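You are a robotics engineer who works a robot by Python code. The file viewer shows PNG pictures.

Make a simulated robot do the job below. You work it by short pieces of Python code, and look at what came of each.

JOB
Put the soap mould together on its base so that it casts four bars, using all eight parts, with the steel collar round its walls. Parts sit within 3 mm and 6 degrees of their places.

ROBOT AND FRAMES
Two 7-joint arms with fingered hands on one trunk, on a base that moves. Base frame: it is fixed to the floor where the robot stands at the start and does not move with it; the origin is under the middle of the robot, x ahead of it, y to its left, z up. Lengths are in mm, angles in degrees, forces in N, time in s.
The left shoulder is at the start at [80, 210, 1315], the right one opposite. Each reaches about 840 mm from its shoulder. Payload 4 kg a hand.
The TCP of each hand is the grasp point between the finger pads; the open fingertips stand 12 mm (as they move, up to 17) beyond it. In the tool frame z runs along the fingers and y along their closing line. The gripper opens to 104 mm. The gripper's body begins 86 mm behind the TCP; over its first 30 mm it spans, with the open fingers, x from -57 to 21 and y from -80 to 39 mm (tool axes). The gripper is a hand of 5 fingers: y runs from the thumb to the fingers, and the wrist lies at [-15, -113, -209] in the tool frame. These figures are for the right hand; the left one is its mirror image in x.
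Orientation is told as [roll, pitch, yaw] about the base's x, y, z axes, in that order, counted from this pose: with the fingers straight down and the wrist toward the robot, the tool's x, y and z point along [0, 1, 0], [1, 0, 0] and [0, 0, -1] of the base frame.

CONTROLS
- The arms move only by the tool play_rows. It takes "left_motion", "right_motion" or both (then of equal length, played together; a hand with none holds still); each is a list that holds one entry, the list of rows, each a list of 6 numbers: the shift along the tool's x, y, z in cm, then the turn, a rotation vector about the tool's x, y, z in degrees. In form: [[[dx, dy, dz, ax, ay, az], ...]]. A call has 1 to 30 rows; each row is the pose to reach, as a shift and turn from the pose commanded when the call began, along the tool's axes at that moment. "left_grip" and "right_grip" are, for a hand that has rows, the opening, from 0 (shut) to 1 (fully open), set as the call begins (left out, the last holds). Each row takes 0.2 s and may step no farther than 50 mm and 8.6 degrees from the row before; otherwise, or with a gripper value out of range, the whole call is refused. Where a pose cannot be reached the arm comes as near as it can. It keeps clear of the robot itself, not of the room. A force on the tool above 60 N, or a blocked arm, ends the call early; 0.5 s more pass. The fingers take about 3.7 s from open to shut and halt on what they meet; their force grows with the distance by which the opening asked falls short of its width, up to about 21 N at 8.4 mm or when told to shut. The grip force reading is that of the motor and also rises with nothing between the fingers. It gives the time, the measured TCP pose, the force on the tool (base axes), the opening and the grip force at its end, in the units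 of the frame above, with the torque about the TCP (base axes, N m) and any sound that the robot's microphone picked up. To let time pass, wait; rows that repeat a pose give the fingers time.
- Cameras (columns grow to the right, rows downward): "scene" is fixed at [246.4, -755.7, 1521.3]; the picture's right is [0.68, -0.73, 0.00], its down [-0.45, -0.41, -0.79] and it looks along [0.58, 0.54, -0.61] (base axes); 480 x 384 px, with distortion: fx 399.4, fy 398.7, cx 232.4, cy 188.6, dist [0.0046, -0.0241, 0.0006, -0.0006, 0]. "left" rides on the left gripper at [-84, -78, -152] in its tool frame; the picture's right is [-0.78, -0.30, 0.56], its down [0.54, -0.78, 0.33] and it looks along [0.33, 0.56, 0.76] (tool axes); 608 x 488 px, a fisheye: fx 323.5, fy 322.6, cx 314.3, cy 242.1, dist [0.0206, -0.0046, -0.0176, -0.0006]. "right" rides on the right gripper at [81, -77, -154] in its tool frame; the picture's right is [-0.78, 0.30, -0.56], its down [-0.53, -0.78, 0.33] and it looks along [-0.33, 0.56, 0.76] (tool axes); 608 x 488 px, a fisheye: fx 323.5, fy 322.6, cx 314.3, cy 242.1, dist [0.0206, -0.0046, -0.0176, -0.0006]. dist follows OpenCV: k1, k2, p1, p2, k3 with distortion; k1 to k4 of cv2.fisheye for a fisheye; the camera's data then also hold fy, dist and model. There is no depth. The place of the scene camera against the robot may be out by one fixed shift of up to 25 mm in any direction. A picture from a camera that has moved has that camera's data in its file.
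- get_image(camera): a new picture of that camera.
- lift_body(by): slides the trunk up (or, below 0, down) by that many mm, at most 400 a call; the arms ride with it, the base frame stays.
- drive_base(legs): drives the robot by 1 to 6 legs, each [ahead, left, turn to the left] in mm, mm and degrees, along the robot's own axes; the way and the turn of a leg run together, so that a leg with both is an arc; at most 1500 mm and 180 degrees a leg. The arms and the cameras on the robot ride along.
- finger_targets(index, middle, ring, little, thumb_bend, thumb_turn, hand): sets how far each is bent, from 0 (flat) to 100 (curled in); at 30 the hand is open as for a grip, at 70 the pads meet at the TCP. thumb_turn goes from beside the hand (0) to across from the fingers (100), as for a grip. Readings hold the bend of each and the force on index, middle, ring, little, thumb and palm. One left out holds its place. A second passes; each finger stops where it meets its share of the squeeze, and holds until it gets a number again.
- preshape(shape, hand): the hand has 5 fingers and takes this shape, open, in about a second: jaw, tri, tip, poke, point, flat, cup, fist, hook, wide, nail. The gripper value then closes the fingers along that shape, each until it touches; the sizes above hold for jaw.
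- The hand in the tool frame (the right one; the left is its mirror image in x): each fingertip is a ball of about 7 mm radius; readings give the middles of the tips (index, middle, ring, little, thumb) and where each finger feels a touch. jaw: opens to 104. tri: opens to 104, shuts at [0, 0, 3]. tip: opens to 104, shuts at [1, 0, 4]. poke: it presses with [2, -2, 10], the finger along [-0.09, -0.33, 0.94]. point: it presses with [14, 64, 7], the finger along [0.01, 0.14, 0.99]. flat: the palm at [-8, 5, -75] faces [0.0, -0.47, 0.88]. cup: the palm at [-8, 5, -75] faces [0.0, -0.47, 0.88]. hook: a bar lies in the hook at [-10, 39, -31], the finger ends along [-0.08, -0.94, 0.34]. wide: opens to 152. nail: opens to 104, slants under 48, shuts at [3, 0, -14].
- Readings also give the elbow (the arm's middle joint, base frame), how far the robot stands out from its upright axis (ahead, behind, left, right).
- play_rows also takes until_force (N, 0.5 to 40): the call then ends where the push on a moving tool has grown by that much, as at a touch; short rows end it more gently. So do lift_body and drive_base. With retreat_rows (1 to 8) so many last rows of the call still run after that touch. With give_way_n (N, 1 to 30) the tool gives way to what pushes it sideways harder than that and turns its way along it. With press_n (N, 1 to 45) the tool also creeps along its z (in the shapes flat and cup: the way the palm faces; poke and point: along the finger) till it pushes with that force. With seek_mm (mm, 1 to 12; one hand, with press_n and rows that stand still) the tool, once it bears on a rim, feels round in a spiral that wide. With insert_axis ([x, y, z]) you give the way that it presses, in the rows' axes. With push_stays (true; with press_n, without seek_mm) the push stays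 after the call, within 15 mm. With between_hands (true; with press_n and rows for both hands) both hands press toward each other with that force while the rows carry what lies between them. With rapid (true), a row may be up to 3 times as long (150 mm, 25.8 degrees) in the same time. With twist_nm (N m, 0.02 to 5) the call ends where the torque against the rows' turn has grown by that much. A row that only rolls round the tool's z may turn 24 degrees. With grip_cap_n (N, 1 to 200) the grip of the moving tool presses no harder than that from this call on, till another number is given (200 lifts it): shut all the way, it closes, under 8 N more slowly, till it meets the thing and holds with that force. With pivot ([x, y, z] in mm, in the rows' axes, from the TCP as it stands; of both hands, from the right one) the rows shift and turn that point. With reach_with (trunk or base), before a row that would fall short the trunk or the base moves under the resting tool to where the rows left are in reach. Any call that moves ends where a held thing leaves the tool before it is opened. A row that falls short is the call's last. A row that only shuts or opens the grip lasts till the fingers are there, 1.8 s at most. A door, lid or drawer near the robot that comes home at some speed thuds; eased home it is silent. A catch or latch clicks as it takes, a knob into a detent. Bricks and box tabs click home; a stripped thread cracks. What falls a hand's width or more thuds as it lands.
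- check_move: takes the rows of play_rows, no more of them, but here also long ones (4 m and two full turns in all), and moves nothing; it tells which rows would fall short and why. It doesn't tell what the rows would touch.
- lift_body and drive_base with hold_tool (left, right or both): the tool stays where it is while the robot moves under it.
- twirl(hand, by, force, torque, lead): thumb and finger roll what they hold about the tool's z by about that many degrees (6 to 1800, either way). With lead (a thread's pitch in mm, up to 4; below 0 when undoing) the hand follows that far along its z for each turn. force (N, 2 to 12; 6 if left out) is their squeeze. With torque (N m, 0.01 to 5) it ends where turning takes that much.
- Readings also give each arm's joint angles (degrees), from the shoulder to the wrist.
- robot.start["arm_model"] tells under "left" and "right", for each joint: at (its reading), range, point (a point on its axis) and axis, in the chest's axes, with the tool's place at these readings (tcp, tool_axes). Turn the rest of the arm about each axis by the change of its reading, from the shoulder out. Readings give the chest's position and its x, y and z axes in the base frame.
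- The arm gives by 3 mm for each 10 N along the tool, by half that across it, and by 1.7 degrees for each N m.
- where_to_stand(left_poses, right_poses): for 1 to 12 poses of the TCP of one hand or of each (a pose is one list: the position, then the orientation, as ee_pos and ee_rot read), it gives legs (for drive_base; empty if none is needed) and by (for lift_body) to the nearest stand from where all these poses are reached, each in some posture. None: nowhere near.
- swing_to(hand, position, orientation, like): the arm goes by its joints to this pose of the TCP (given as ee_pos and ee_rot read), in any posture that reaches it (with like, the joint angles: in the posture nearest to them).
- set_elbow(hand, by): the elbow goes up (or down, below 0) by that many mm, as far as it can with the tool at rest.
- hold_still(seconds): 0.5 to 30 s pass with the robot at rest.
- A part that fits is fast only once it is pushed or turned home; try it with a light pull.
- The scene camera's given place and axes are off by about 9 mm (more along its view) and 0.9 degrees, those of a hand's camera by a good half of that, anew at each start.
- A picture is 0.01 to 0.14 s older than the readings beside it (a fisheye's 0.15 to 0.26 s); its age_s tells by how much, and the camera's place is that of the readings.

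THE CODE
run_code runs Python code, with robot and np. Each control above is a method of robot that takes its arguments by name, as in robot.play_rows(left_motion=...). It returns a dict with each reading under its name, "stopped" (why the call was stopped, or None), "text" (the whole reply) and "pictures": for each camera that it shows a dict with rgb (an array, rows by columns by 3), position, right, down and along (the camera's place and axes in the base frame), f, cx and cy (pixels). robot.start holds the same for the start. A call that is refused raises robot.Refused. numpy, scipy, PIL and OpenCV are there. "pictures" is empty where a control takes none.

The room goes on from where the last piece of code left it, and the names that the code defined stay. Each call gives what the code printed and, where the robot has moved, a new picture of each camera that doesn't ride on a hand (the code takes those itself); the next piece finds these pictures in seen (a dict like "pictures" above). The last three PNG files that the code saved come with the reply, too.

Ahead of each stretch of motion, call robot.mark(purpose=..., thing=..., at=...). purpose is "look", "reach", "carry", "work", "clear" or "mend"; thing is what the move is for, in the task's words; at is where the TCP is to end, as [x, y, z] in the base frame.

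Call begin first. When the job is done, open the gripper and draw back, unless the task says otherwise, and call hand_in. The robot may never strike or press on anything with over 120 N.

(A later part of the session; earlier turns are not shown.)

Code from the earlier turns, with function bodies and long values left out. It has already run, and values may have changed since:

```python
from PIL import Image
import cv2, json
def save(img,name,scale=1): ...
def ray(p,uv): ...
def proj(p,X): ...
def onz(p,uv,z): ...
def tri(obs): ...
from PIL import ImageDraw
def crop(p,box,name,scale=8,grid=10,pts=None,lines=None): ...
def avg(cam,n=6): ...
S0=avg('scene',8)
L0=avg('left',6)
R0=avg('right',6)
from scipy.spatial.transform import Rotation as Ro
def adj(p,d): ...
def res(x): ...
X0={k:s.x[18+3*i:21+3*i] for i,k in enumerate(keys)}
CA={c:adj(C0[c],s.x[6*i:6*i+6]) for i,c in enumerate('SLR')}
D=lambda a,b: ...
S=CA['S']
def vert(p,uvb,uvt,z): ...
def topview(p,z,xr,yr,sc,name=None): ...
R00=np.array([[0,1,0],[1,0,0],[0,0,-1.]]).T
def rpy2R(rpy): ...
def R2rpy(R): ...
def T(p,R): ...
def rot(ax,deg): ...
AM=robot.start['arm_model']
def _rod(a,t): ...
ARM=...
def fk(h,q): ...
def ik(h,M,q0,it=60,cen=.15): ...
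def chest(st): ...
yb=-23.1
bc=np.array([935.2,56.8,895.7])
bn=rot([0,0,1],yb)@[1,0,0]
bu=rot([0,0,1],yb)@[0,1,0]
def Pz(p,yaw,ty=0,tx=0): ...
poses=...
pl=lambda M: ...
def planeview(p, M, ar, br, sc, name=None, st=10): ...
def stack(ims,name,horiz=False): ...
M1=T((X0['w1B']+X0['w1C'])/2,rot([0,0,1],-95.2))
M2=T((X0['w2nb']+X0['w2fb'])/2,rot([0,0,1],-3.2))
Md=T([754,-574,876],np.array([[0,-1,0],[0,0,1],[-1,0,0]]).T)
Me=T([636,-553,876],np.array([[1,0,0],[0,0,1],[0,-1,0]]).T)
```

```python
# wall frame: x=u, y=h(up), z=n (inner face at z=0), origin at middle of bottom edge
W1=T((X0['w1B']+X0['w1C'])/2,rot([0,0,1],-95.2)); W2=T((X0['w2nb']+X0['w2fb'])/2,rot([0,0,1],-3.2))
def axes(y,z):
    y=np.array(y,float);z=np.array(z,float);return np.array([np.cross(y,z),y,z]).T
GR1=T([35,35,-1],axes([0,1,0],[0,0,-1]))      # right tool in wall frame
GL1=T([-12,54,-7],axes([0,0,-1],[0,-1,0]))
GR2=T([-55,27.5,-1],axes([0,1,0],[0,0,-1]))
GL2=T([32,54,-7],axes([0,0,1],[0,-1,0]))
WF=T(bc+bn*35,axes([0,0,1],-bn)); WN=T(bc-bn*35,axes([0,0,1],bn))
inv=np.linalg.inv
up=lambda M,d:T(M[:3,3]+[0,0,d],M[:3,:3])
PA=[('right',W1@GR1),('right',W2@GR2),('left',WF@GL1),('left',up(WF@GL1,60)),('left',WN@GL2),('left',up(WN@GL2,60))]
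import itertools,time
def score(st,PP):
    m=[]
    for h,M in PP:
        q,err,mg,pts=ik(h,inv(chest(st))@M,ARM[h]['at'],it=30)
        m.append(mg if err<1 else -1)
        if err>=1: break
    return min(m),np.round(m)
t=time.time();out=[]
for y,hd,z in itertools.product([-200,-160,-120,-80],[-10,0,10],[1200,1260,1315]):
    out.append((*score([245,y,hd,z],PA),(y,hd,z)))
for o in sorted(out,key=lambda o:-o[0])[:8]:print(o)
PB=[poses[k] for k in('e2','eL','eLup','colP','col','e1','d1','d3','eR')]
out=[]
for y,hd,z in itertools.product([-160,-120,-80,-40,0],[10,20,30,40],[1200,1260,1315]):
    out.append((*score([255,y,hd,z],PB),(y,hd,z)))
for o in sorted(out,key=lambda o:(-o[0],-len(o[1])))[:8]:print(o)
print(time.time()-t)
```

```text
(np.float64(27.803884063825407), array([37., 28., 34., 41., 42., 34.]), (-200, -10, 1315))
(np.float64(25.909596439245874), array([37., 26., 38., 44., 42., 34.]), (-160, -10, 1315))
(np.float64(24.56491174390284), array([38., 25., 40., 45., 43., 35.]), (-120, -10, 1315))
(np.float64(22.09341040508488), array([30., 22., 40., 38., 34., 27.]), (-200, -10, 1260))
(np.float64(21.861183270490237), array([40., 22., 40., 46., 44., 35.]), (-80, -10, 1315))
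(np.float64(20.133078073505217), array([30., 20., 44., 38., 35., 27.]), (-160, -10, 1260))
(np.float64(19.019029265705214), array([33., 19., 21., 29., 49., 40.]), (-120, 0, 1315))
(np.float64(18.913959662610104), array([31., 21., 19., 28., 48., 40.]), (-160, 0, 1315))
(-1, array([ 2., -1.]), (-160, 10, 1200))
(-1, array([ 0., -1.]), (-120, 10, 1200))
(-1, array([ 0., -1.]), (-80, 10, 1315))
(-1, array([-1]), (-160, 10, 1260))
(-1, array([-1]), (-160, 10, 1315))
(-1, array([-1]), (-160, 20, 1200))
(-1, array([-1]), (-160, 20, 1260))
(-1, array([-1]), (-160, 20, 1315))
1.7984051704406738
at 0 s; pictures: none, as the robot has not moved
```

```python
for h in ARM:
    p,R,pts,axs=fk(h,np.zeros(7));print(h,p.round(1));print(np.c_[pts.round(1),axs.round(3)]);print(R.round(3))
    A=ARM[h];A['S']=pts[1];A['sg']=np.array([np.sign(axs[i][2 if i%2==0 else 1]) for i in range(7)]);A['R0']=R;A['w']=R.T@(pts[5]-p);print(A['w'].round(1))
def ikall(h,M,n=72):
    A=ARM[h];W=M[:3,3]+M[:3,:3]@A['w']-A['S'];d=np.linalg.norm(W);L=300.6
    if d>=2*L-.1: return None
    ax=W/d;a=np.array([0,0,-1.])-ax*(-ax[2]);a/=np.linalg.norm(a);b=np.cross(ax,a)
    ps=np.linspace(-np.pi,np.pi,n,endpoint=False);r=np.sqrt(L*L-d*d/4)
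    E=W/2+r*(np.cos(ps)[:,None]*a+np.sin(ps)[:,None]*b)
    u=E/L;f=(W-E)/L;yy=np.cross(f,u);yy/=np.linalg.norm(yy,axis=1,keepdims=True)
    Ru=np.stack([np.cross(yy,-u),yy,-u],2);Rf=np.stack([np.cross(yy,-f),yy,-f],2)
    e1=Ro.from_matrix(Ru).as_euler('ZYZ',degrees=True)
    e2=Ro.from_matrix(Rf.transpose(0,2,1)@(M[:3,:3]@A['R0'].T)).as_euler('ZYZ',degrees=True)
    j4=-np.degrees(np.arccos(np.clip(u[0]@f[0],-1,1)))
    alt=lambda e:np.c_[(e[:,0]+360)%360-180,-e[:,1],(e[:,2]+360)%360-180]
    Q=np.concatenate([np.c_[x,np.full(n,j4),y] for x in(e1,alt(e1)) for y in(e2,alt(e2))])*A['sg']
    lo,hi=A['rng'].T;mg=np.minimum(Q-lo,hi-Q).min(1)
    return Q,mg,np.tile(E+A['S'],(4,1))
def best(h,M,st,zmin=990):
    C=chest(st);o=ikall(h,inv(C)@M)
    if o is None: return -99,None,None
    Q,mg,E=o;Ew=E@C[:3,:3].T+C[:3,3]
    sgn=1 if h=='left' else -1
    ok=(Q[:,5]<5)&(np.abs(Q[:,2])<100)&((Ew[:,2]>zmin)|(Ew[:,0]<480))&((E[:,1]*sgn>215)|(E[:,0]>230))
    m=np.where(ok,mg,-98);i=m.argmax();return m[i],Q[i],Ew[i]
print(best('right',T(robot.start['right_ee_pos'],rpy2R(robot.start['right_ee_rot'])),[3.7,-1.9,0,1315]))
def score(st,PP):
    m=[best(h,M,st)[0] for h,M in PP];return min(m),np.round(m)
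out=[(*score([245,y,hd,z],PA),(y,hd,z)) for y,hd,z in itertools.product([-200,-160,-120,-80],[-10,0,10],[1260,1315,1370])]
for o in sorted(out,key=lambda o:-o[0])[:8]:print(o)
out=[(*score([255,y,hd,z],PB),(y,hd,z)) for y,hd,z in itertools.product([-160,-120,-80,-40,0,40],[0,10,20,30,40],[1200,1260,1315,1370])]
for o in sorted(out,key=lambda o:-o[0])[:8]:print(o)
```

```text
left [  43.6  195.3 -835.2]
[[  76.5    211.1     70.1     -0.002    0.001    1.   ]
 [  76.7    211.       0.1      0.      -1.       0.001]
 [  77.     210.9    -89.8     -0.003    0.001    1.   ]
 [  57.5    210.8   -299.9      0.      -1.       0.001]
 [  77.8    210.6   -395.8     -0.003    0.001    1.   ]
 [  78.2    210.5   -599.8      0.      -1.       0.001]
 [  78.4    210.4   -669.7     -0.003    0.001    1.   ]]
[[-0.     0.8   -0.6  ]
 [ 1.    -0.    -0.001]
 [-0.001 -0.6   -0.8  ]]
[  15.1 -113.5 -209.1]
right [  43.5 -194.6 -835.1]
[[  76.5   -208.9     70.5      0.002   -0.001   -1.   ]
 [  76.7   -209.       0.5     -0.      -1.       0.001]
 [  77.    -209.1    -89.6      0.002   -0.001   -1.   ]
 [  57.4   -209.2   -299.6     -0.      -1.       0.001]
 [  77.7   -209.3   -395.5      0.002   -0.001   -1.   ]
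 [  78.2   -209.4   -599.6     -0.      -1.       0.001]
 [  78.4   -209.5   -669.5      0.003   -0.001   -1.   ]]
[[ 0.     0.8   -0.6  ]
 [ 1.    -0.001 -0.001]
 [-0.001 -0.6   -0.8  ]]
[ -15.1 -113.5 -209.3]
(np.float64(15.089136396847891), array([ 90.45061116,  43.30914394, -69.15658982, 131.9108636 ,  47.28542157, -96.85668715,  15.11610281]), array([  78.79582917, -417.06909755, 1096.76444327]))
(np.float64(31.581985217347366), array([38., 33., 32., 43., 55., 50.]), (-200, -10, 1370))
(np.float64(30.534457026682034), array([31., 37., 47., 53., 53., 50.]), (-120, -10, 1315))
(np.float64(29.43631321056337), array([29., 46., 42., 48., 50., 46.]), (-200, -10, 1315))
(np.float64(29.415883530757853), array([29., 42., 45., 51., 51., 48.]), (-160, -10, 1315))
(np.float64(29.360945819923458), array([33., 29., 48., 54., 55., 53.]), (-80, -10, 1315))
(np.float64(28.739733207558835), array([38., 29., 36., 46., 56., 51.]), (-160, -10, 1370))
(np.float64(27.865885802928574), array([28., 44., 28., 37., 60., 57.]), (-80, 0, 1315))
(np.float64(25.637665191691895), array([26., 39., 53., 52., 53., 51.]), (-80, -10, 1260))
(np.float64(4.038001044313248), array([ 4., 17., 35., 51., 51., 10., 27., 49., 47.]), (-120, 40, 1370))
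(np.float64(2.2390788304332503), array([ 2., 14., 28., 48., 60.,  8., 20., 41., 48.]), (-160, 40, 1315))
(np.float64(2.2304513586063166), array([ 2., 18., 31., 54., 53.,  3., 27., 47., 50.]), (-80, 30, 1315))
(np.float64(0.25739093736110874), array([ 8.,  6., 18., 54., 50.,  0., 28., 44., 55.]), (-40, 20, 1260))
(np.float64(0.09808269868480579), array([ 0., 26., 31., 53., 56.,  4., 18., 38., 45.]), (-160, 40, 1260))
(np.float64(-1.3165235715213157), array([ 1., 47., 48., 56., 54., -1., 23., 41., 36.]), (-80, 40, 1260))
(np.float64(-2.0699658770719793), array([-2., 31., 40., 59., 59.,  6., 22., 44., 43.]), (-120, 40, 1315))
(np.float64(-2.165851465308762), array([ 4., 17., 16., 49., 52., -2., 25., 39., 49.]), (-40, 20, 1200))
at 0 s; pictures: none, as the robot has not moved
```

```python
OFF=np.degrees(np.arctan2(20,300))
def ikall(h,M,n=48):
    A=ARM[h];W=M[:3,3]+M[:3,:3]@A['w']-A['S'];d=np.linalg.norm(W);L=300.6
    if d>=2*L-.1: return None
    ax=W/d;a=np.array([0,0,-1.])-ax*(-ax[2]);a/=np.linalg.norm(a);b=np.cross(ax,a)
    ps=np.linspace(-np.pi*.6,np.pi*.6,n);r=np.sqrt(L*L-d*d/4)
    E=W/2+r*(np.cos(ps)[:,None]*a+np.sin(ps)[:,None]*b)
    u=E/L;f=(W-E)/L;yy=np.cross(f,u);yy/=np.linalg.norm(yy,axis=1,keepdims=True)
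    Ru=np.stack([np.cross(yy,-u),yy,-u],2)@rot([0,1,0],-OFF);Rf=np.stack([np.cross(yy,-f),yy,-f],2)@rot([0,1,0],OFF)
    e1=Ro.from_matrix(Ru).as_euler('ZYZ',degrees=True)
    e2=Ro.from_matrix(Rf.transpose(0,2,1)@(M[:3,:3]@A['R0'].T)).as_euler('ZYZ',degrees=True)
    j4=-np.degrees(np.arccos(np.clip(u[0]@f[0],-1,1)))+2*OFF
    alt=lambda e:np.c_[(e[:,0]+360)%360-180,-e[:,1],(e[:,2]+360)%360-180]
    Q=np.concatenate([np.c_[x,np.full(n,j4),e2] for x in(e1,alt(e1))])*A['sg']
    lo,hi=A['rng'].T;mg=np.minimum(Q-lo,hi-Q).min(1)
    return Q,mg,np.tile(E+A['S'],(2,1))
stA=[245,-120,-10,1315]
def near(h,M,st,qs,wt=np.array([1,1,.7,1,.5,.8,.5]),want=25):
    C=chest(st);o=ikall(h,inv(C)@M)
    if o is None: return 1e4,None,None,-99
    Q,mg,E=o;Ew=E@C[:3,:3].T+C[:3,3];sgn=1 if h=='left' else -1
    ok=(np.abs(Q[:,2])<100)&((Ew[:,2]>1000)|(Ew[:,0]<470))&((E[:,1]*sgn>215)|(E[:,0]>230))
    c=sum(np.linalg.norm((Q-q)*wt,axis=1) for q in qs)+8*np.maximum(0,want-mg)+np.where(ok,0,1e3)
    i=c.argmin();return c[i],Q[i],Ew[i],mg[i]
def hsearch(Wp,GR,GL,Wt,ql0,H0):
    qr=best('right',Wp@GR,stA)[1];ql=best('left',up(Wt@GL,50),stA)[1]
    def mk(x): return T(H0[:3,3]+x[:3],Ro.from_rotvec(np.radians(x[3:]/2)).as_matrix()@H0[:3,:3])
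    def cost(x,v=False):
        H=mk(x);a=near('right',H@GR,stA,[qr,qr]);b=near('left',H@GL,stA,[ql,ql0])
        ang=lambda A,B:np.degrees(Ro.from_matrix(A[:3,:3].T@B[:3,:3]).magnitude())
        c=a[0]+b[0]+1.5*(ang(Wp,H)+ang(H,Wt))+.2*(np.linalg.norm(H[:3,3]-Wp[:3,3])+np.linalg.norm(H[:3,3]-Wt[:3,3]))
        low=min((H@GR@[-15,-113,-209,1])[2],(H@GR@[81,-77,-154,1])[2],(H@GL@[15,-113,-209,1])[2],(H@GL@[-84,-78,-152,1])[2],(H@[108,0,0,1])[2]+70,(H@[-108,0,0,1])[2]+70)
        c+=5*max(0,1040-low)
        if v: print(H.round(2),'\nR',(H@GR)[:3,3].round(),R2rpy((H@GR)[:3,:3]).round(),a[1].round(),a[2].round(),a[3],'\nL',(H@GL)[:3,3].round(),R2rpy((H@GL)[:3,:3]).round(),b[1].round(),b[2].round(),b[3],'\nang',ang(Wp,H),ang(H,Wt),low,c)
        return c
    from scipy.optimize import differential_evolution as de
    r=de(cost,[(-150,150)]*3+[(-140,140)]*3,maxiter=40,popsize=8,seed=0,polish=False);cost(r.x,True);return mk(r.x)
import warnings;warnings.filterwarnings('ignore')
t=time.time()
H1=hsearch(W1,GR1,GL1,WF,ARM['left']['at'],T([760,-220,1080],W1[:3,:3]@rot([1,0,0],70)))
H2=hsearch(W2,GR2,GL2,WN,best('left',up(WF@GL1,50),stA)[1],T([740,-220,1060],W2[:3,:3]@rot([1,0,0],60)))
print(time.time()-t)
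```

```text
[[   0.06    0.75   -0.66  706.86]
 [  -0.95    0.24    0.18 -323.97]
 [   0.3     0.62    0.73 1007.77]
 [   0.      0.      0.      1.  ]] 
R [ 736. -349. 1039.] [-22. -38.  18.] [-67. -11.  53. 113.  -4. -29.  -5.] [ 233. -388. 1023.] 34.0947553588159 
L [ 751. -301. 1033.] [-26.  47. -15.] [-39.  83.  92.  35. -67. -90.  14.] [ 537. -164. 1277.] 24.813076808695186 
ang 46.03439680023456 54.80023971036014 1045.4861365527302 500.3652042439198
[[   0.98   -0.      0.2   807.04]
 [   0.11    0.84   -0.54 -215.75]
 [  -0.16    0.55    0.82 1004.64]
 [   0.      0.      0.      1.  ]] 
R [ 753. -198. 1028.] [ 11. -33.  90.] [ 15.  66. -78.  36. 138. -86. -92.] [ 522. -474. 1191.] 25.953259344630595 
L [ 837. -163. 1023.] [-16. -55. -70.] [  3.  39.  16.  43.  83. -88. -90.] [ 530.   49. 1071.] 27.343534068163322 
ang 35.64160149548434 77.59407904996459 1043.4299475800626 516.2320684891963
3.6509640216827393
at 0 s; pictures: none, as the robot has not moved
```

```python
LOG=[]
def brief(r,hands=('left','right')):
    global last
    last=r;LOG.append({k:v for k,v in r.items() if k!='pictures'})
    print('t',r['time'],'stopped:',r['stopped'],'| base',r['robot x, y, heading'],'chest',r['chest position'])
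    for h in hands:
        print(' ',h,r[h+'_ee_pos'],r[h+'_ee_rot'],'F',r[h+'_wrist_force'],'Tq',r[h+'_torque'],'w',r[h+'_gripper_width'],'gf',r[h+'_finger_force'],r[h+'_finger forces'])
        print('    q',r[h+'_joint angles'],'elb',r[h+'_elbow'])
    for k in r:
        if k not in robot.start and k!='pictures': print('  ',k,r[k])
def leg_to(x,y,hd,r):
    x0,y0,h0=r['robot x, y, heading'];th=np.radians(hd-h0);d=rot([0,0,1],-h0)[:2,:2]@[x-x0,y-y0]
    V=np.eye(2) if abs(th)<1e-4 else np.array([[np.sin(th),-(1-np.cos(th))],[1-np.cos(th),np.sin(th)]])/th
    a=np.linalg.solve(V,d);return [float(a[0]),float(a[1]),float(hd-h0)]
lg=leg_to(245,-120,-10,robot.start);print(lg)
robot.mark(purpose='reach',thing='first long wall',at=[float(v) for v in (W1@GR1)[:3,3]])
r=robot.drive_base(legs=[lg]);brief(r)
IM={}
def snap(cam,name,n=4):
    rs=[robot.get_image(camera=cam) for i in range(n+1)][1:]
    p=dict(rs[-1]['pictures'][cam]);p['rgb']=np.clip(np.mean([q['pictures'][cam]['rgb'].astype(float) for q in rs],0)+.5,0,255).astype(np.uint8)
    p['cam']=cam;p['r']={k:v for k,v in rs[-1].items() if k!='pictures'}
    IM[name]=p;return p
for nm,p,c in(('S0',S0,'scene'),('L0',L0,'left'),('R0',R0,'right')):
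    p['cam']=c;p['r']={k:v for k,v in robot.start.items() if k!='pictures'};IM[nm]=p
save(snap('left','L1')['rgb'],'a.png',2);save(snap('right','R1')['rgb'],'b.png',2);snap('scene','S1');
```

```text
[253.33685638992299, -99.38323093201944, -10.2]
t 2.7 stopped: None | base [239.5, -121.7, -10.2] chest [240.7, -123.3, 1315.5]
  left [797.4, -193.3, 1146.0] [0.1, 0.0, -10.1] F [-0.3, 0.7, -0.4] Tq [0.01, 0.03, 0.0] w 103.8 gf 0.1 [0.1, 0.0, 0.0, 0.0, 0.0, 0.0]
    q [-14.2, 53.1, -14.9, 88.2, -4.2, -106.7, 24.5] elb [566.2, -20.1, 1117.9]
  right [577.2, -510.4, 1088.9] [0.2, 0.0, -10.0] F [0.1, 0.2, 0.5] Tq [-0.02, 0.01, -0.01] w 103.7 gf 0.1 [0.0, 0.0, 0.0, 0.0, 0.1, 0.0]
    q [27.4, 23.8, 5.2, 124.9, 18.8, -115.2, -19.6] elb [362.2, -405.3, 1031.2]
at 3 s; pictures: scene, a.png, b.png
```

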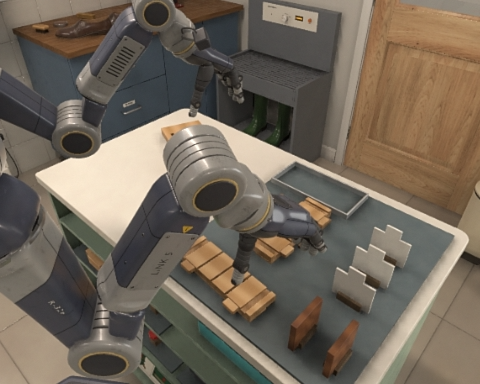

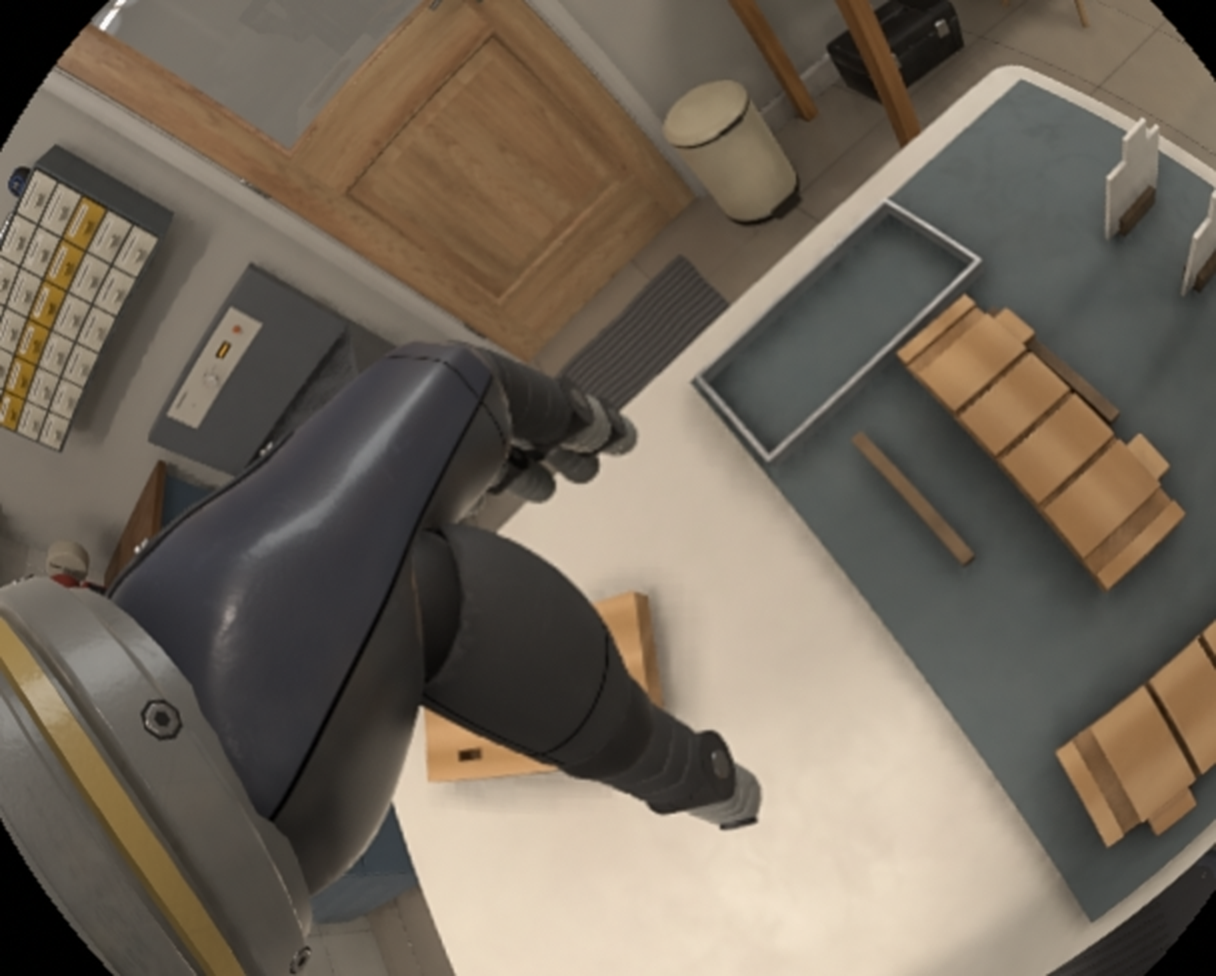

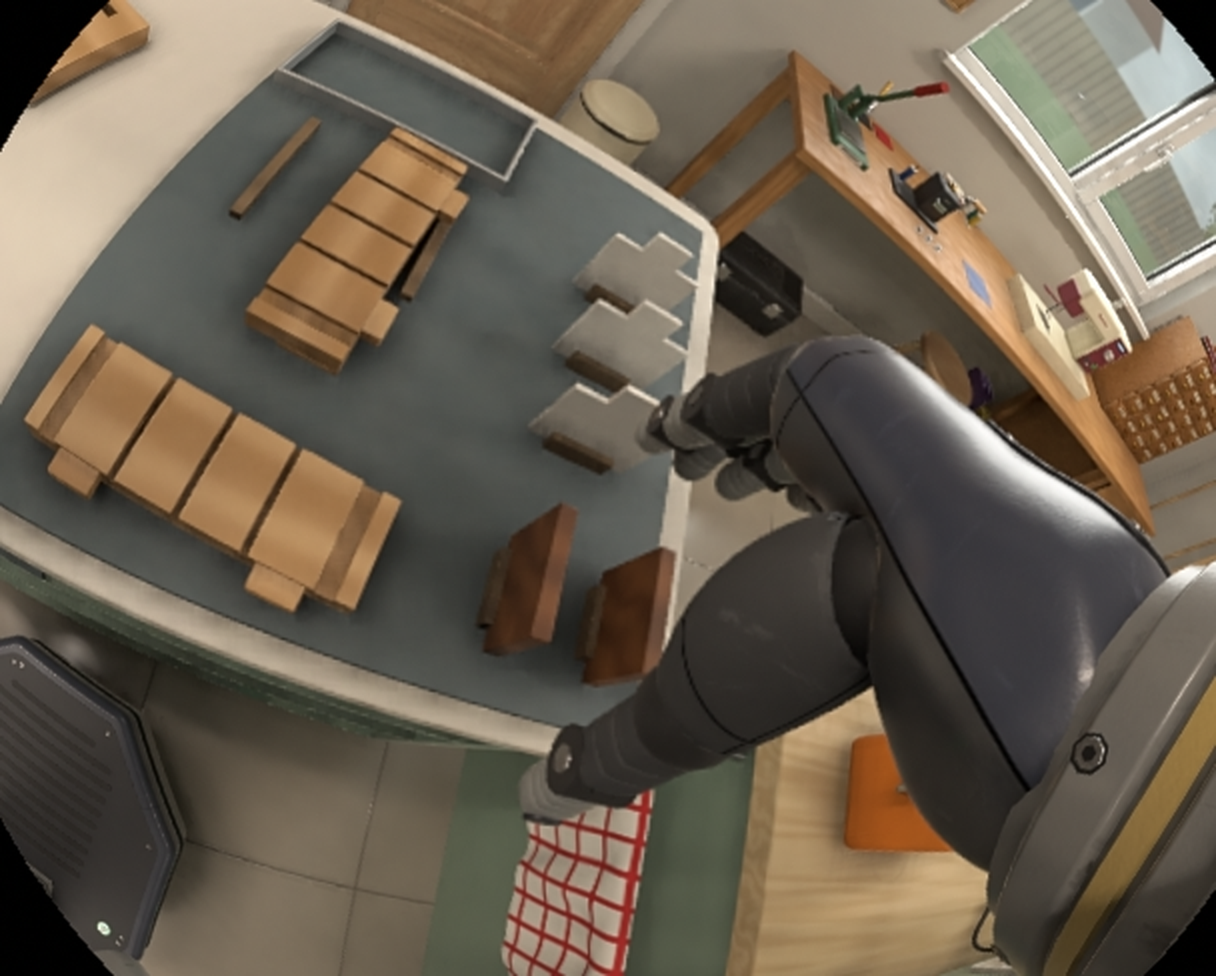

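```python
def camT(p): return T(p['position'],Ro.from_matrix(np.array([p['right'],p['down'],p['along']]).T).as_matrix())
def tcpT(r,h): return T(r[h+'_ee_pos'],rpy2R(r[h+'_ee_rot']))
for n in('L0','L1','R0','R1'):
    p=IM[n];M=inv(tcpT(p['r'],p['cam']))@camT(p);print(n,M[:3,3].round(2),Ro.from_matrix(M[:3,:3]).as_rotvec(degrees=True).round(2))
HE={'left':inv(tcpT(IM['L0']['r'],'left'))@camT(IM['L0']),'right':inv(tcpT(IM['R0']['r'],'right'))@camT(IM['R0'])}
def ex(d):
    th=np.radians(np.linalg.norm(d[3:6]));return T(d[:3],_rod(np.radians(d[3:6])/th,th) if th>1e-12 else np.eye(3))
def lg6(M): return np.r_[M[:3,3],Ro.from_matrix(M[:3,:3]).as_rotvec(degrees=True)]
def bx(x0,x1,y0,y1,z0,z1): return [[min(x0,x1),min(y0,y1),min(z0,z1)],[max(x0,x1),max(y0,y1),max(z0,z1)]]
def m_wall(d):
    L,H,t,t2,hl,ue,we,ud,wd,gd,ut,wt,lt,to,tt=d
    B=[bx(-L/2,L/2,0,H,-t,-gd),bx(-L/2,L/2,0,hl,-t2,-t)]
    for s in(-1,1):
        B+=[bx(s*wd/2,s*(ud-wd/2),0,H,-gd,0),bx(s*(ud+wd/2),s*(ue-we/2),0,H,-gd,0),bx(s*(ue+we/2),s*L/2,0,H,-gd,0),bx(s*(ut-wt/2),s*(ut+wt/2),-lt,0,-to-tt/2,-to+tt/2)]
    return np.array(B)
def m_base(d):   # x across, y along, z up, origin top middle
    W,L,H,mn,mu,mw,ml=d
    B=[bx(-mn+mw/2,mn-mw/2,-L/2,L/2,-H,0),bx(-W/2,W/2,-L/2,L/2,-H,-H+4)]
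    for s in(-1,1):
        B+=[bx(s*(mn+mw/2),s*W/2,-L/2,L/2,-H,0)]+[bx(s*(mn-mw/2),s*(mn+mw/2),a,b,-H,0) for a,b in((-L/2,-mu-ml/2),(-mu+ml/2,mu-ml/2),(mu+ml/2,L/2))]
    return np.array(B)
def m_col(d):   # origin bottom middle
    W,L,H,t=d
    return np.array([bx(s*W/2,s*(W/2-t),-L/2,L/2,0,H) for s in(-1,1)]+[bx(-W/2+t,W/2-t,s*L/2,s*(L/2-t),0,H) for s in(-1,1)])
def m_div(d):   # x normal, y width, z up
    W,H,t,tw,th=d;return np.array([bx(-t/2,t/2,-W/2,W/2,0,H),bx(-t/2,t/2,-tw/2,tw/2,H,H+th)])
def m_end(d):
    W,H,t=d;return np.array([bx(-t/2,t/2,-W/2,W/2,0,H)])
def m_rack(d):
    g,w,l,h=d;return np.array([bx(s*g/2,s*(g/2+w),-l/2,l/2,0,h) for s in(-1,1)])
def m_mat(d): return np.array([bx(-d[0]/2,d[0]/2,-d[1]/2,d[1]/2,-d[2],0)])
MOD=dict(wall=m_wall,base=m_base,col=m_col,div=m_div,end=m_end,rackd=m_rack,racke=m_rack,sticks=m_rack,mat=m_mat)
PV={};PR={}
def par(n,v,s): PV[n]=np.array(v,float);PR[n]=(np.array(v,float),np.ones(len(v))*s)
par('wall',[217,70,14,21,40,90.5,12,42.3,4.5,5,65,30,15,7,8],1.5);par('base',[126,255,22,42,65,9.5,31.5],1.5)
par('col',[108,225,16,3.5],1.5);par('div',[78,66,3,32,22],1.5);par('end',[78,70,10],1.5)
par('rackd',[5,8,50,12],2);par('racke',[12,8,50,12],2);par('sticks',[128,10,128,8],3);par('mat',[515,445,3],[5,5,1])
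par('he_left',np.zeros(6),[3,3,3,.35,.35,.35]);par('he_right',np.zeros(6),[3,3,3,.35,.35,.35]);par('he_scene',np.zeros(6),[20,20,20,.7,.7,.7])
PV['he_scene']=lg6(inv(camT(S0))@camT(CA['S']));PV['he_left']=lg6(inv(camT(L0))@camT(CA['L']));PV['he_right']=lg6(inv(camT(R0))@camT(CA['R']))
INS={};VIEW={};MASK={}
def inst(n,ty,M,fr='world',s=(10,10,10,.05,.05,3)): INS[n]=dict(ty=ty,M=M.copy(),fr=fr);par('p_'+n,np.zeros(6),np.array(s))
Tz=lambda p,yaw:T(p,rot([0,0,1],yaw))
inst('mat','mat',Tz([822,-439,877],0))
def onmat(n,ty,M,sz=.05,syaw=3): inst(n,ty,inv(INS['mat']['M'])@M,'mat',(10,10,sz,.05,.05,syaw))
inst('w1','wall',W1);inst('w2','wall',W2);inst('base','base',Tz(bc,yb))
onmat('col','col',Tz([1007.8,-338.5,877],0));onmat('sticks','sticks',Tz([866,-353.5,877],90))
for i,x in enumerate((756,831,906)):
    inst(f'd{i+1}','div',inv(INS['mat']['M'])@Tz([x,-574,877],0),'mat',(10,10,.05,.05,2,3));onmat(f'rd{i+1}','rackd',Tz([x,-574,877],0),syaw=.1)
for i,y in enumerate((-548,-618)):
    onmat(f'e{i+1}','end',Tz([636,y,877],90));onmat(f're{i+1}','racke',Tz([636,y,877],90),syaw=.1)
def view(n,ins,noise=None):
    VIEW[n]=list(ins);p=IM[n]
    if p['cam']!='scene':
        p['tcp']=camT(p)@inv(HE[p['cam']]);par('n_'+n,np.zeros(6),np.array(noise or [.4,.4,.4,.08,.08,.08]))
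    p['cT']=camT(p)
def tcp_of(n,V): return IM[n]['tcp']@ex(V['n_'+n])
def cam_of(n,V=PV):
    p=IM[n];c=p['cam']
    M=p['cT']@ex(V['he_scene']) if c=='scene' else tcp_of(n,V)@HE[c]@ex(V['he_'+c])
    q=dict(p);q['position']=M[:3,3];q['right'],q['down'],q['along']=M[:3,:3].T;return q
def pose_of(i,n=None,V=PV):
    I=INS[i];M=I['M']@ex(V['p_'+i]);f=I['fr']
    if f=='world':return M
    if f in('left','right'):
        if n is None:return M
        return (tcp_of(n,V) if IM[n]['cam']==f else tcpT(IM[n]['r'],f))@M
    return pose_of(f,n,V)@M
def deps(i):
    f=INS[i]['fr'];return ['p_'+i]+([] if f in('world','left','right') else deps(f))
def proj(p,X):
    X=np.asarray(X,float).reshape(-1,3)-p['position']
    x,y,z=X@p['right'],X@p['down'],X@p['along'];k=p['dist']
    if p['model']=='fisheye':
        r=np.hypot(x,y);th=np.minimum(np.arctan2(r,z),1.35);t2=th*th
        s=th*(1+t2*(k[0]+t2*(k[1]+t2*(k[2]+t2*k[3]))))/np.maximum(r,1e-9)
        return np.stack([p['f']*x*s+p['cx'],p['fy']*y*s+p['cy']],1)
    x=x/z;y=y/z;r2=x*x+y*y;s=1+r2*(k[0]+r2*k[1])
    return np.stack([p['f']*(x*s+2*k[2]*x*y+k[3]*(r2+2*x*x))+p['cx'],p['fy']*(y*s+k[2]*(r2+2*y*y)+2*k[3]*x*y)+p['cy']],1)
def handmask(n):
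    p=IM[n];h=p['cam'];H,W=p['rgb'].shape[:2];m=np.zeros((H,W),np.uint8)
    if h!='scene':
        fx=(lambda u:u) if h=='right' else (lambda u:634-u)
        cv2.fillPoly(m,[np.array([(fx(u),v) for u,v in[(380,170),(405,162),(440,164),(505,206),(565,248),(590,275),(640,275),(640,490),(490,490),(488,442),(435,400),(425,345),(420,265),(380,235)]],np.int32)],1)
        q=cam_of(n);tp=np.array(p['r'][h+'_fingertips']);M=tcp_of(n,PV);uv=proj(q,tp@M[:3,:3].T+M[:3,3])
        def hull(cs):
            a=np.linspace(0,6.283,20);P_=np.concatenate([np.c_[u+r*np.cos(a),v+r*np.sin(a)] for u,v,r in cs]).astype(np.int32);cv2.fillConvexPoly(m,cv2.convexHull(P_),1)
        for i in range(4):
            k=np.array([fx(400),200.]);mid=(k+uv[i])/2+[fx(-12)-fx(0),-8];hull([(*uv[i],18),(*mid,28),(*k,32)])
        hull([(*uv[4],20),(fx(398),312,62)])
        yy,xx=np.mgrid[:H,:W];m[np.hypot(xx-p['cx'],yy-p['cy'])>338]=1
    m[:3]=1;m[-3:]=1;m[:,:3]=1;m[:,-3:]=1
    for poly in MASK.get(n,[]): cv2.fillPoly(m,[np.array(poly,np.int32)],1)
    return m
_EC={}
def edge_samples(ty,step):
    key=(ty,step)
    if key in _EC:return _EC[key]
    B=MOD[ty](PV[ty]);bi=[];fr=[];ax=[]
    for b,(lo,hi) in enumerate(B):
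        for a in range(3):
            ln=hi[a]-lo[a];k=max(1,int(ln/step));o=[j for j in range(3) if j!=a]
            for c0 in(0,1):
                for c1 in(0,1):
                    for t in(np.arange(k)+.5)/k:
                        f=np.zeros(3);f[a]=t;f[o[0]]=c0;f[o[1]]=c1;bi.append(b);fr.append(f);ax.append(a)
    bi,fr,ax=np.array(bi),np.array(fr),np.array(ax);X=B[bi,0]+fr*(B[bi,1]-B[bi,0]);E=np.eye(3);cnt=0
    for s0 in(-1,1):
        for s1 in(-1,1):
            Y=X+.02*(s0*E[(ax+1)%3]+s1*E[(ax+2)%3]);cnt=cnt+((Y[:,None]>B[None,:,0])&(Y[:,None]<B[None,:,1])).all(2).any(1)
    k=(cnt==1)|(cnt==3);_EC[key]=(bi[k],fr[k],ax[k]);return _EC[key]
def occluded(X,o,n):
    occ=np.zeros(len(X),bool)
    for j in VIEW[n]:
        Mi=inv(pose_of(j,n));B=MOD[INS[j]['ty']](PV[INS[j]['ty']]);O=Mi[:3,:3]@o+Mi[:3,3];Dv=X@Mi[:3,:3].T+Mi[:3,3]-O
        Dv[np.abs(Dv)<1e-9]=1e-9;ln=np.linalg.norm(Dv,axis=1)
        for lo,hi in B:
            a=(lo-O)/Dv;b=(hi-O)/Dv;t0=np.minimum(a,b).max(1);t1=np.maximum(a,b).min(1)
            occ|=((np.minimum(t1,1)-np.maximum(t0,0))*ln>.3)
    return occ
def visible(n,i,step=None,mask=None):
    q=cam_of(n);M=pose_of(i,n);ty=INS[i]['ty']
    if step is None:
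        dist=np.linalg.norm(M[:3,3]-q['position']);step=3 if dist<330 else (5 if dist<560 else 7)
        if ty=='mat':step=15
    bi,fr,ax=edge_samples(ty,step);B=MOD[ty](PV[ty]);X=(B[bi,0]+fr*(B[bi,1]-B[bi,0]))@M[:3,:3].T+M[:3,3]
    uv=proj(q,X);tg=proj(q,X+.5*M[:3,:3].T[ax])-uv;tl=np.linalg.norm(tg,axis=1);tg/=np.maximum(tl,1e-9)[:,None]
    H,W=q['rgb'].shape[:2];ok=(uv[:,0]>0)&(uv[:,0]<W-1)&(uv[:,1]>0)&(uv[:,1]<H-1)&((X-q['position'])@q['along']>20)
    if mask is not None: ok[ok]&=mask[uv[ok,1].round().astype(int),uv[ok,0].round().astype(int)]==0
    ok[ok]&=~occluded(X[ok],q['position'],n)
    return bi[ok],fr[ok],uv[ok],tg[ok],(tl*2*step)[ok]
from scipy.spatial import cKDTree
def measure(n,w,only=None,thr=3.):
    p=IM[n];img=p['rgb'].astype(np.float32);mask=handmask(n);out=[]
    dense=[visible(n,i,1.5 if INS[i]['ty']!='mat' else 3) for i in VIEW[n]]
    DU=np.concatenate([d[2] for d in dense]);DT=np.concatenate([d[3] for d in dense]);tree=cKDTree(DU)
    for i in VIEW[n]:
        if only is not None and i not in only: continue
        bi,fr,uv,tg,pl_=visible(n,i,None,mask)
        if len(uv)==0:continue
        nr=np.c_[-tg[:,1],tg[:,0]]
        # room to the next parallel model edge on each side
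        dd,ii=tree.query(uv,k=min(40,len(DU)));rel=DU[ii]-uv[:,None];dn=(rel*nr[:,None]).sum(2);dt=(rel*tg[:,None]).sum(2)
        pa=(np.abs((DT[ii]*tg[:,None]).sum(2))>.9)&(np.abs(dt)<2.5)
        rp=np.where(pa&(dn>.15),dn,99).min(1);rm=np.where(pa&(dn<-.15),-dn,99).min(1)
        s=np.arange(-w-1,w+1.01,.25);prof=0
        for a in(-1,0,1):
            G=(uv[:,None]+s[None,:,None]*nr[:,None]+a*tg[:,None]).astype(np.float32)
            prof=prof+cv2.remap(img,G[...,0],G[...,1],cv2.INTER_CUBIC)/3
        g=np.linalg.norm(prof[:,4:]-prof[:,:-4],axis=2)/1.73;ss=s[2:-2]
        pk=np.zeros_like(g,bool);pk[:,1:-1]=(g[:,1:-1]>=g[:,:-2])&(g[:,1:-1]>g[:,2:])
        pk&=(ss[None]<np.minimum(w,rp/2+.2)[:,None])&(-ss[None]<np.minimum(w,rm/2+.2)[:,None])
        sc=np.where(pk,g*np.exp(-.5*(ss/w)**2)[None],0);k=np.clip(sc.argmax(1),1,len(ss)-2);ar=np.arange(len(k))
        g0,g1,g2=g[ar,k-1],g[ar,k],g[ar,k+1];off=ss[k]+.25*np.clip(.5*(g0-g2)/np.minimum(g0-2*g1+g2,-1e-6),-1,1)
        room=np.minimum(rp,rm);ok=(sc.max(1)>thr)&(room>1.2)
        wt=np.clip(g1/15,.2,1)*np.clip((room-.8)/2.7,.15,1)*np.sqrt(np.clip(pl_/4,.1,1))
        if ok.sum(): out.append(dict(n=n,i=i,bi=bi[ok],fr=fr[ok],m=(uv+off[:,None]*nr)[ok],nr=nr[ok],wt=wt[ok]))
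    return out
def eres(o,V):
    ty=INS[o['i']]['ty'];B=MOD[ty](V[ty]);M=pose_of(o['i'],o['n'],V);bi=o['bi']
    X=(B[bi,0]+o['fr']*(B[bi,1]-B[bi,0]))@M[:3,:3].T+M[:3,3]
    return ((proj(cam_of(o['n'],V),X)-o['m'])*o['nr']).sum(1)
EXTRA=[]
def fit(views,free,ws=(4,3,2,1.5),only=None,sig=.7,verbose=True):
    free=[k for k in dict.fromkeys(free) if k in PV];ix={};N=0
    for k in free: ix[k]=np.arange(N,N+len(PV[k]));N+=len(PV[k])
    for w in ws:
        obs=[o for n in views for o in measure(n,w,only)]
        for it in range(3):
            A=np.zeros((N,N));b=np.zeros(N)
            for k in free: A[ix[k],ix[k]]+=1/PR[k][1]**2;b[ix[k]]+=(PV[k]-PR[k][0])/PR[k][1]**2
            def acc(fn,ks,W=None):
                ks=[k for k in dict.fromkeys(ks) if k in ix]
                if not ks:return
                r=fn(PV);J=[]
                for k in ks:
                    for j in range(len(PV[k])):
                        V=dict(PV);v=PV[k].copy();v[j]+=1e-3;V[k]=v;J.append((fn(V)-r)/1e-3)
                J=np.array(J);I=np.concatenate([ix[k] for k in ks]);W_=W(r) if W else np.ones(len(r))
                A[np.ix_(I,I)]+=(J*W_)@J.T;b[I]+=(J*W_)@r
            for o in obs: acc(lambda V:eres(o,V),deps(o['i'])+[INS[o['i']]['ty'],'he_'+IM[o['n']]['cam'],'n_'+o['n']],lambda r:(o['wt']/sig)**2/(1+(r/(.3*w))**2))
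            for fn,ks in EXTRA: acc(fn,ks)
            d=-np.linalg.solve(A,b)
            for k in free: PV[k]=PV[k]+d[ix[k]]
    global SD,OBS;sd=np.sqrt(np.diag(inv(A)));SD={k:sd[ix[k]] for k in free};OBS=obs
    if verbose: print('res',{n:(sum(len(o['wt']) for o in obs if o['n']==n),round(float(np.median(np.abs(np.concatenate([eres(o,PV) for o in obs if o['n']==n]+[[0]])))),2)) for n in views})
def overlay(n,box=None,scale=2,name=None,ins=None):
    p=IM[n];H,W=p['rgb'].shape[:2];box=box or(0,0,W,H);x0,y0,x1,y1=box
    im=Image.fromarray(p['rgb']).crop(box).resize(((x1-x0)*scale,(y1-y0)*scale),Image.BICUBIC);d=ImageDraw.Draw(im);m=handmask(n)
    for i in ins or VIEW[n]:
        for u,v in visible(n,i,3,m)[2]:
            X,Y=(u-x0+.5)*scale,(v-y0+.5)*scale;d.rectangle([X-1,Y-1,X,Y],fill=(0,255,0) if INS[i]['fr'] in('left','right') else (255,0,60))
    if name:im.save(name)
    return im
ALL=list(INS)
for n in('S0','L0','R0'):view(n,ALL)
for n in('L1','R1'):view(n,ALL,[1,1,.5,.1,.1,.15])
overlay('R1',name='a.png');overlay('L1',name='b.png');
```

```text
L0 [ -82.56  -78.61 -150.46] [ -38.63  -38.53 -143.45]
Traceback (most recent call last):
  File "code15", line 5, in <module>
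    p=IM[n];M=inv(tcpT(p['r'],p['cam']))@camT(p);print(n,M[:3,3].round(2),Ro.from_matrix(M[:3,:3]).as_rotvec(degrees=True).round(2))
                  ~~~~^^^^^^^^^^^^^^^^^
  File "code15", line 3, in tcpT
    def tcpT(r,h): return T(r[h+'_ee_pos'],rpy2R(r[h+'_ee_rot']))
                            ~^^^^^^^^^^^^^
KeyError: 'left_ee_pos'
at 3 s; pictures: none, as the robot has not moved
```

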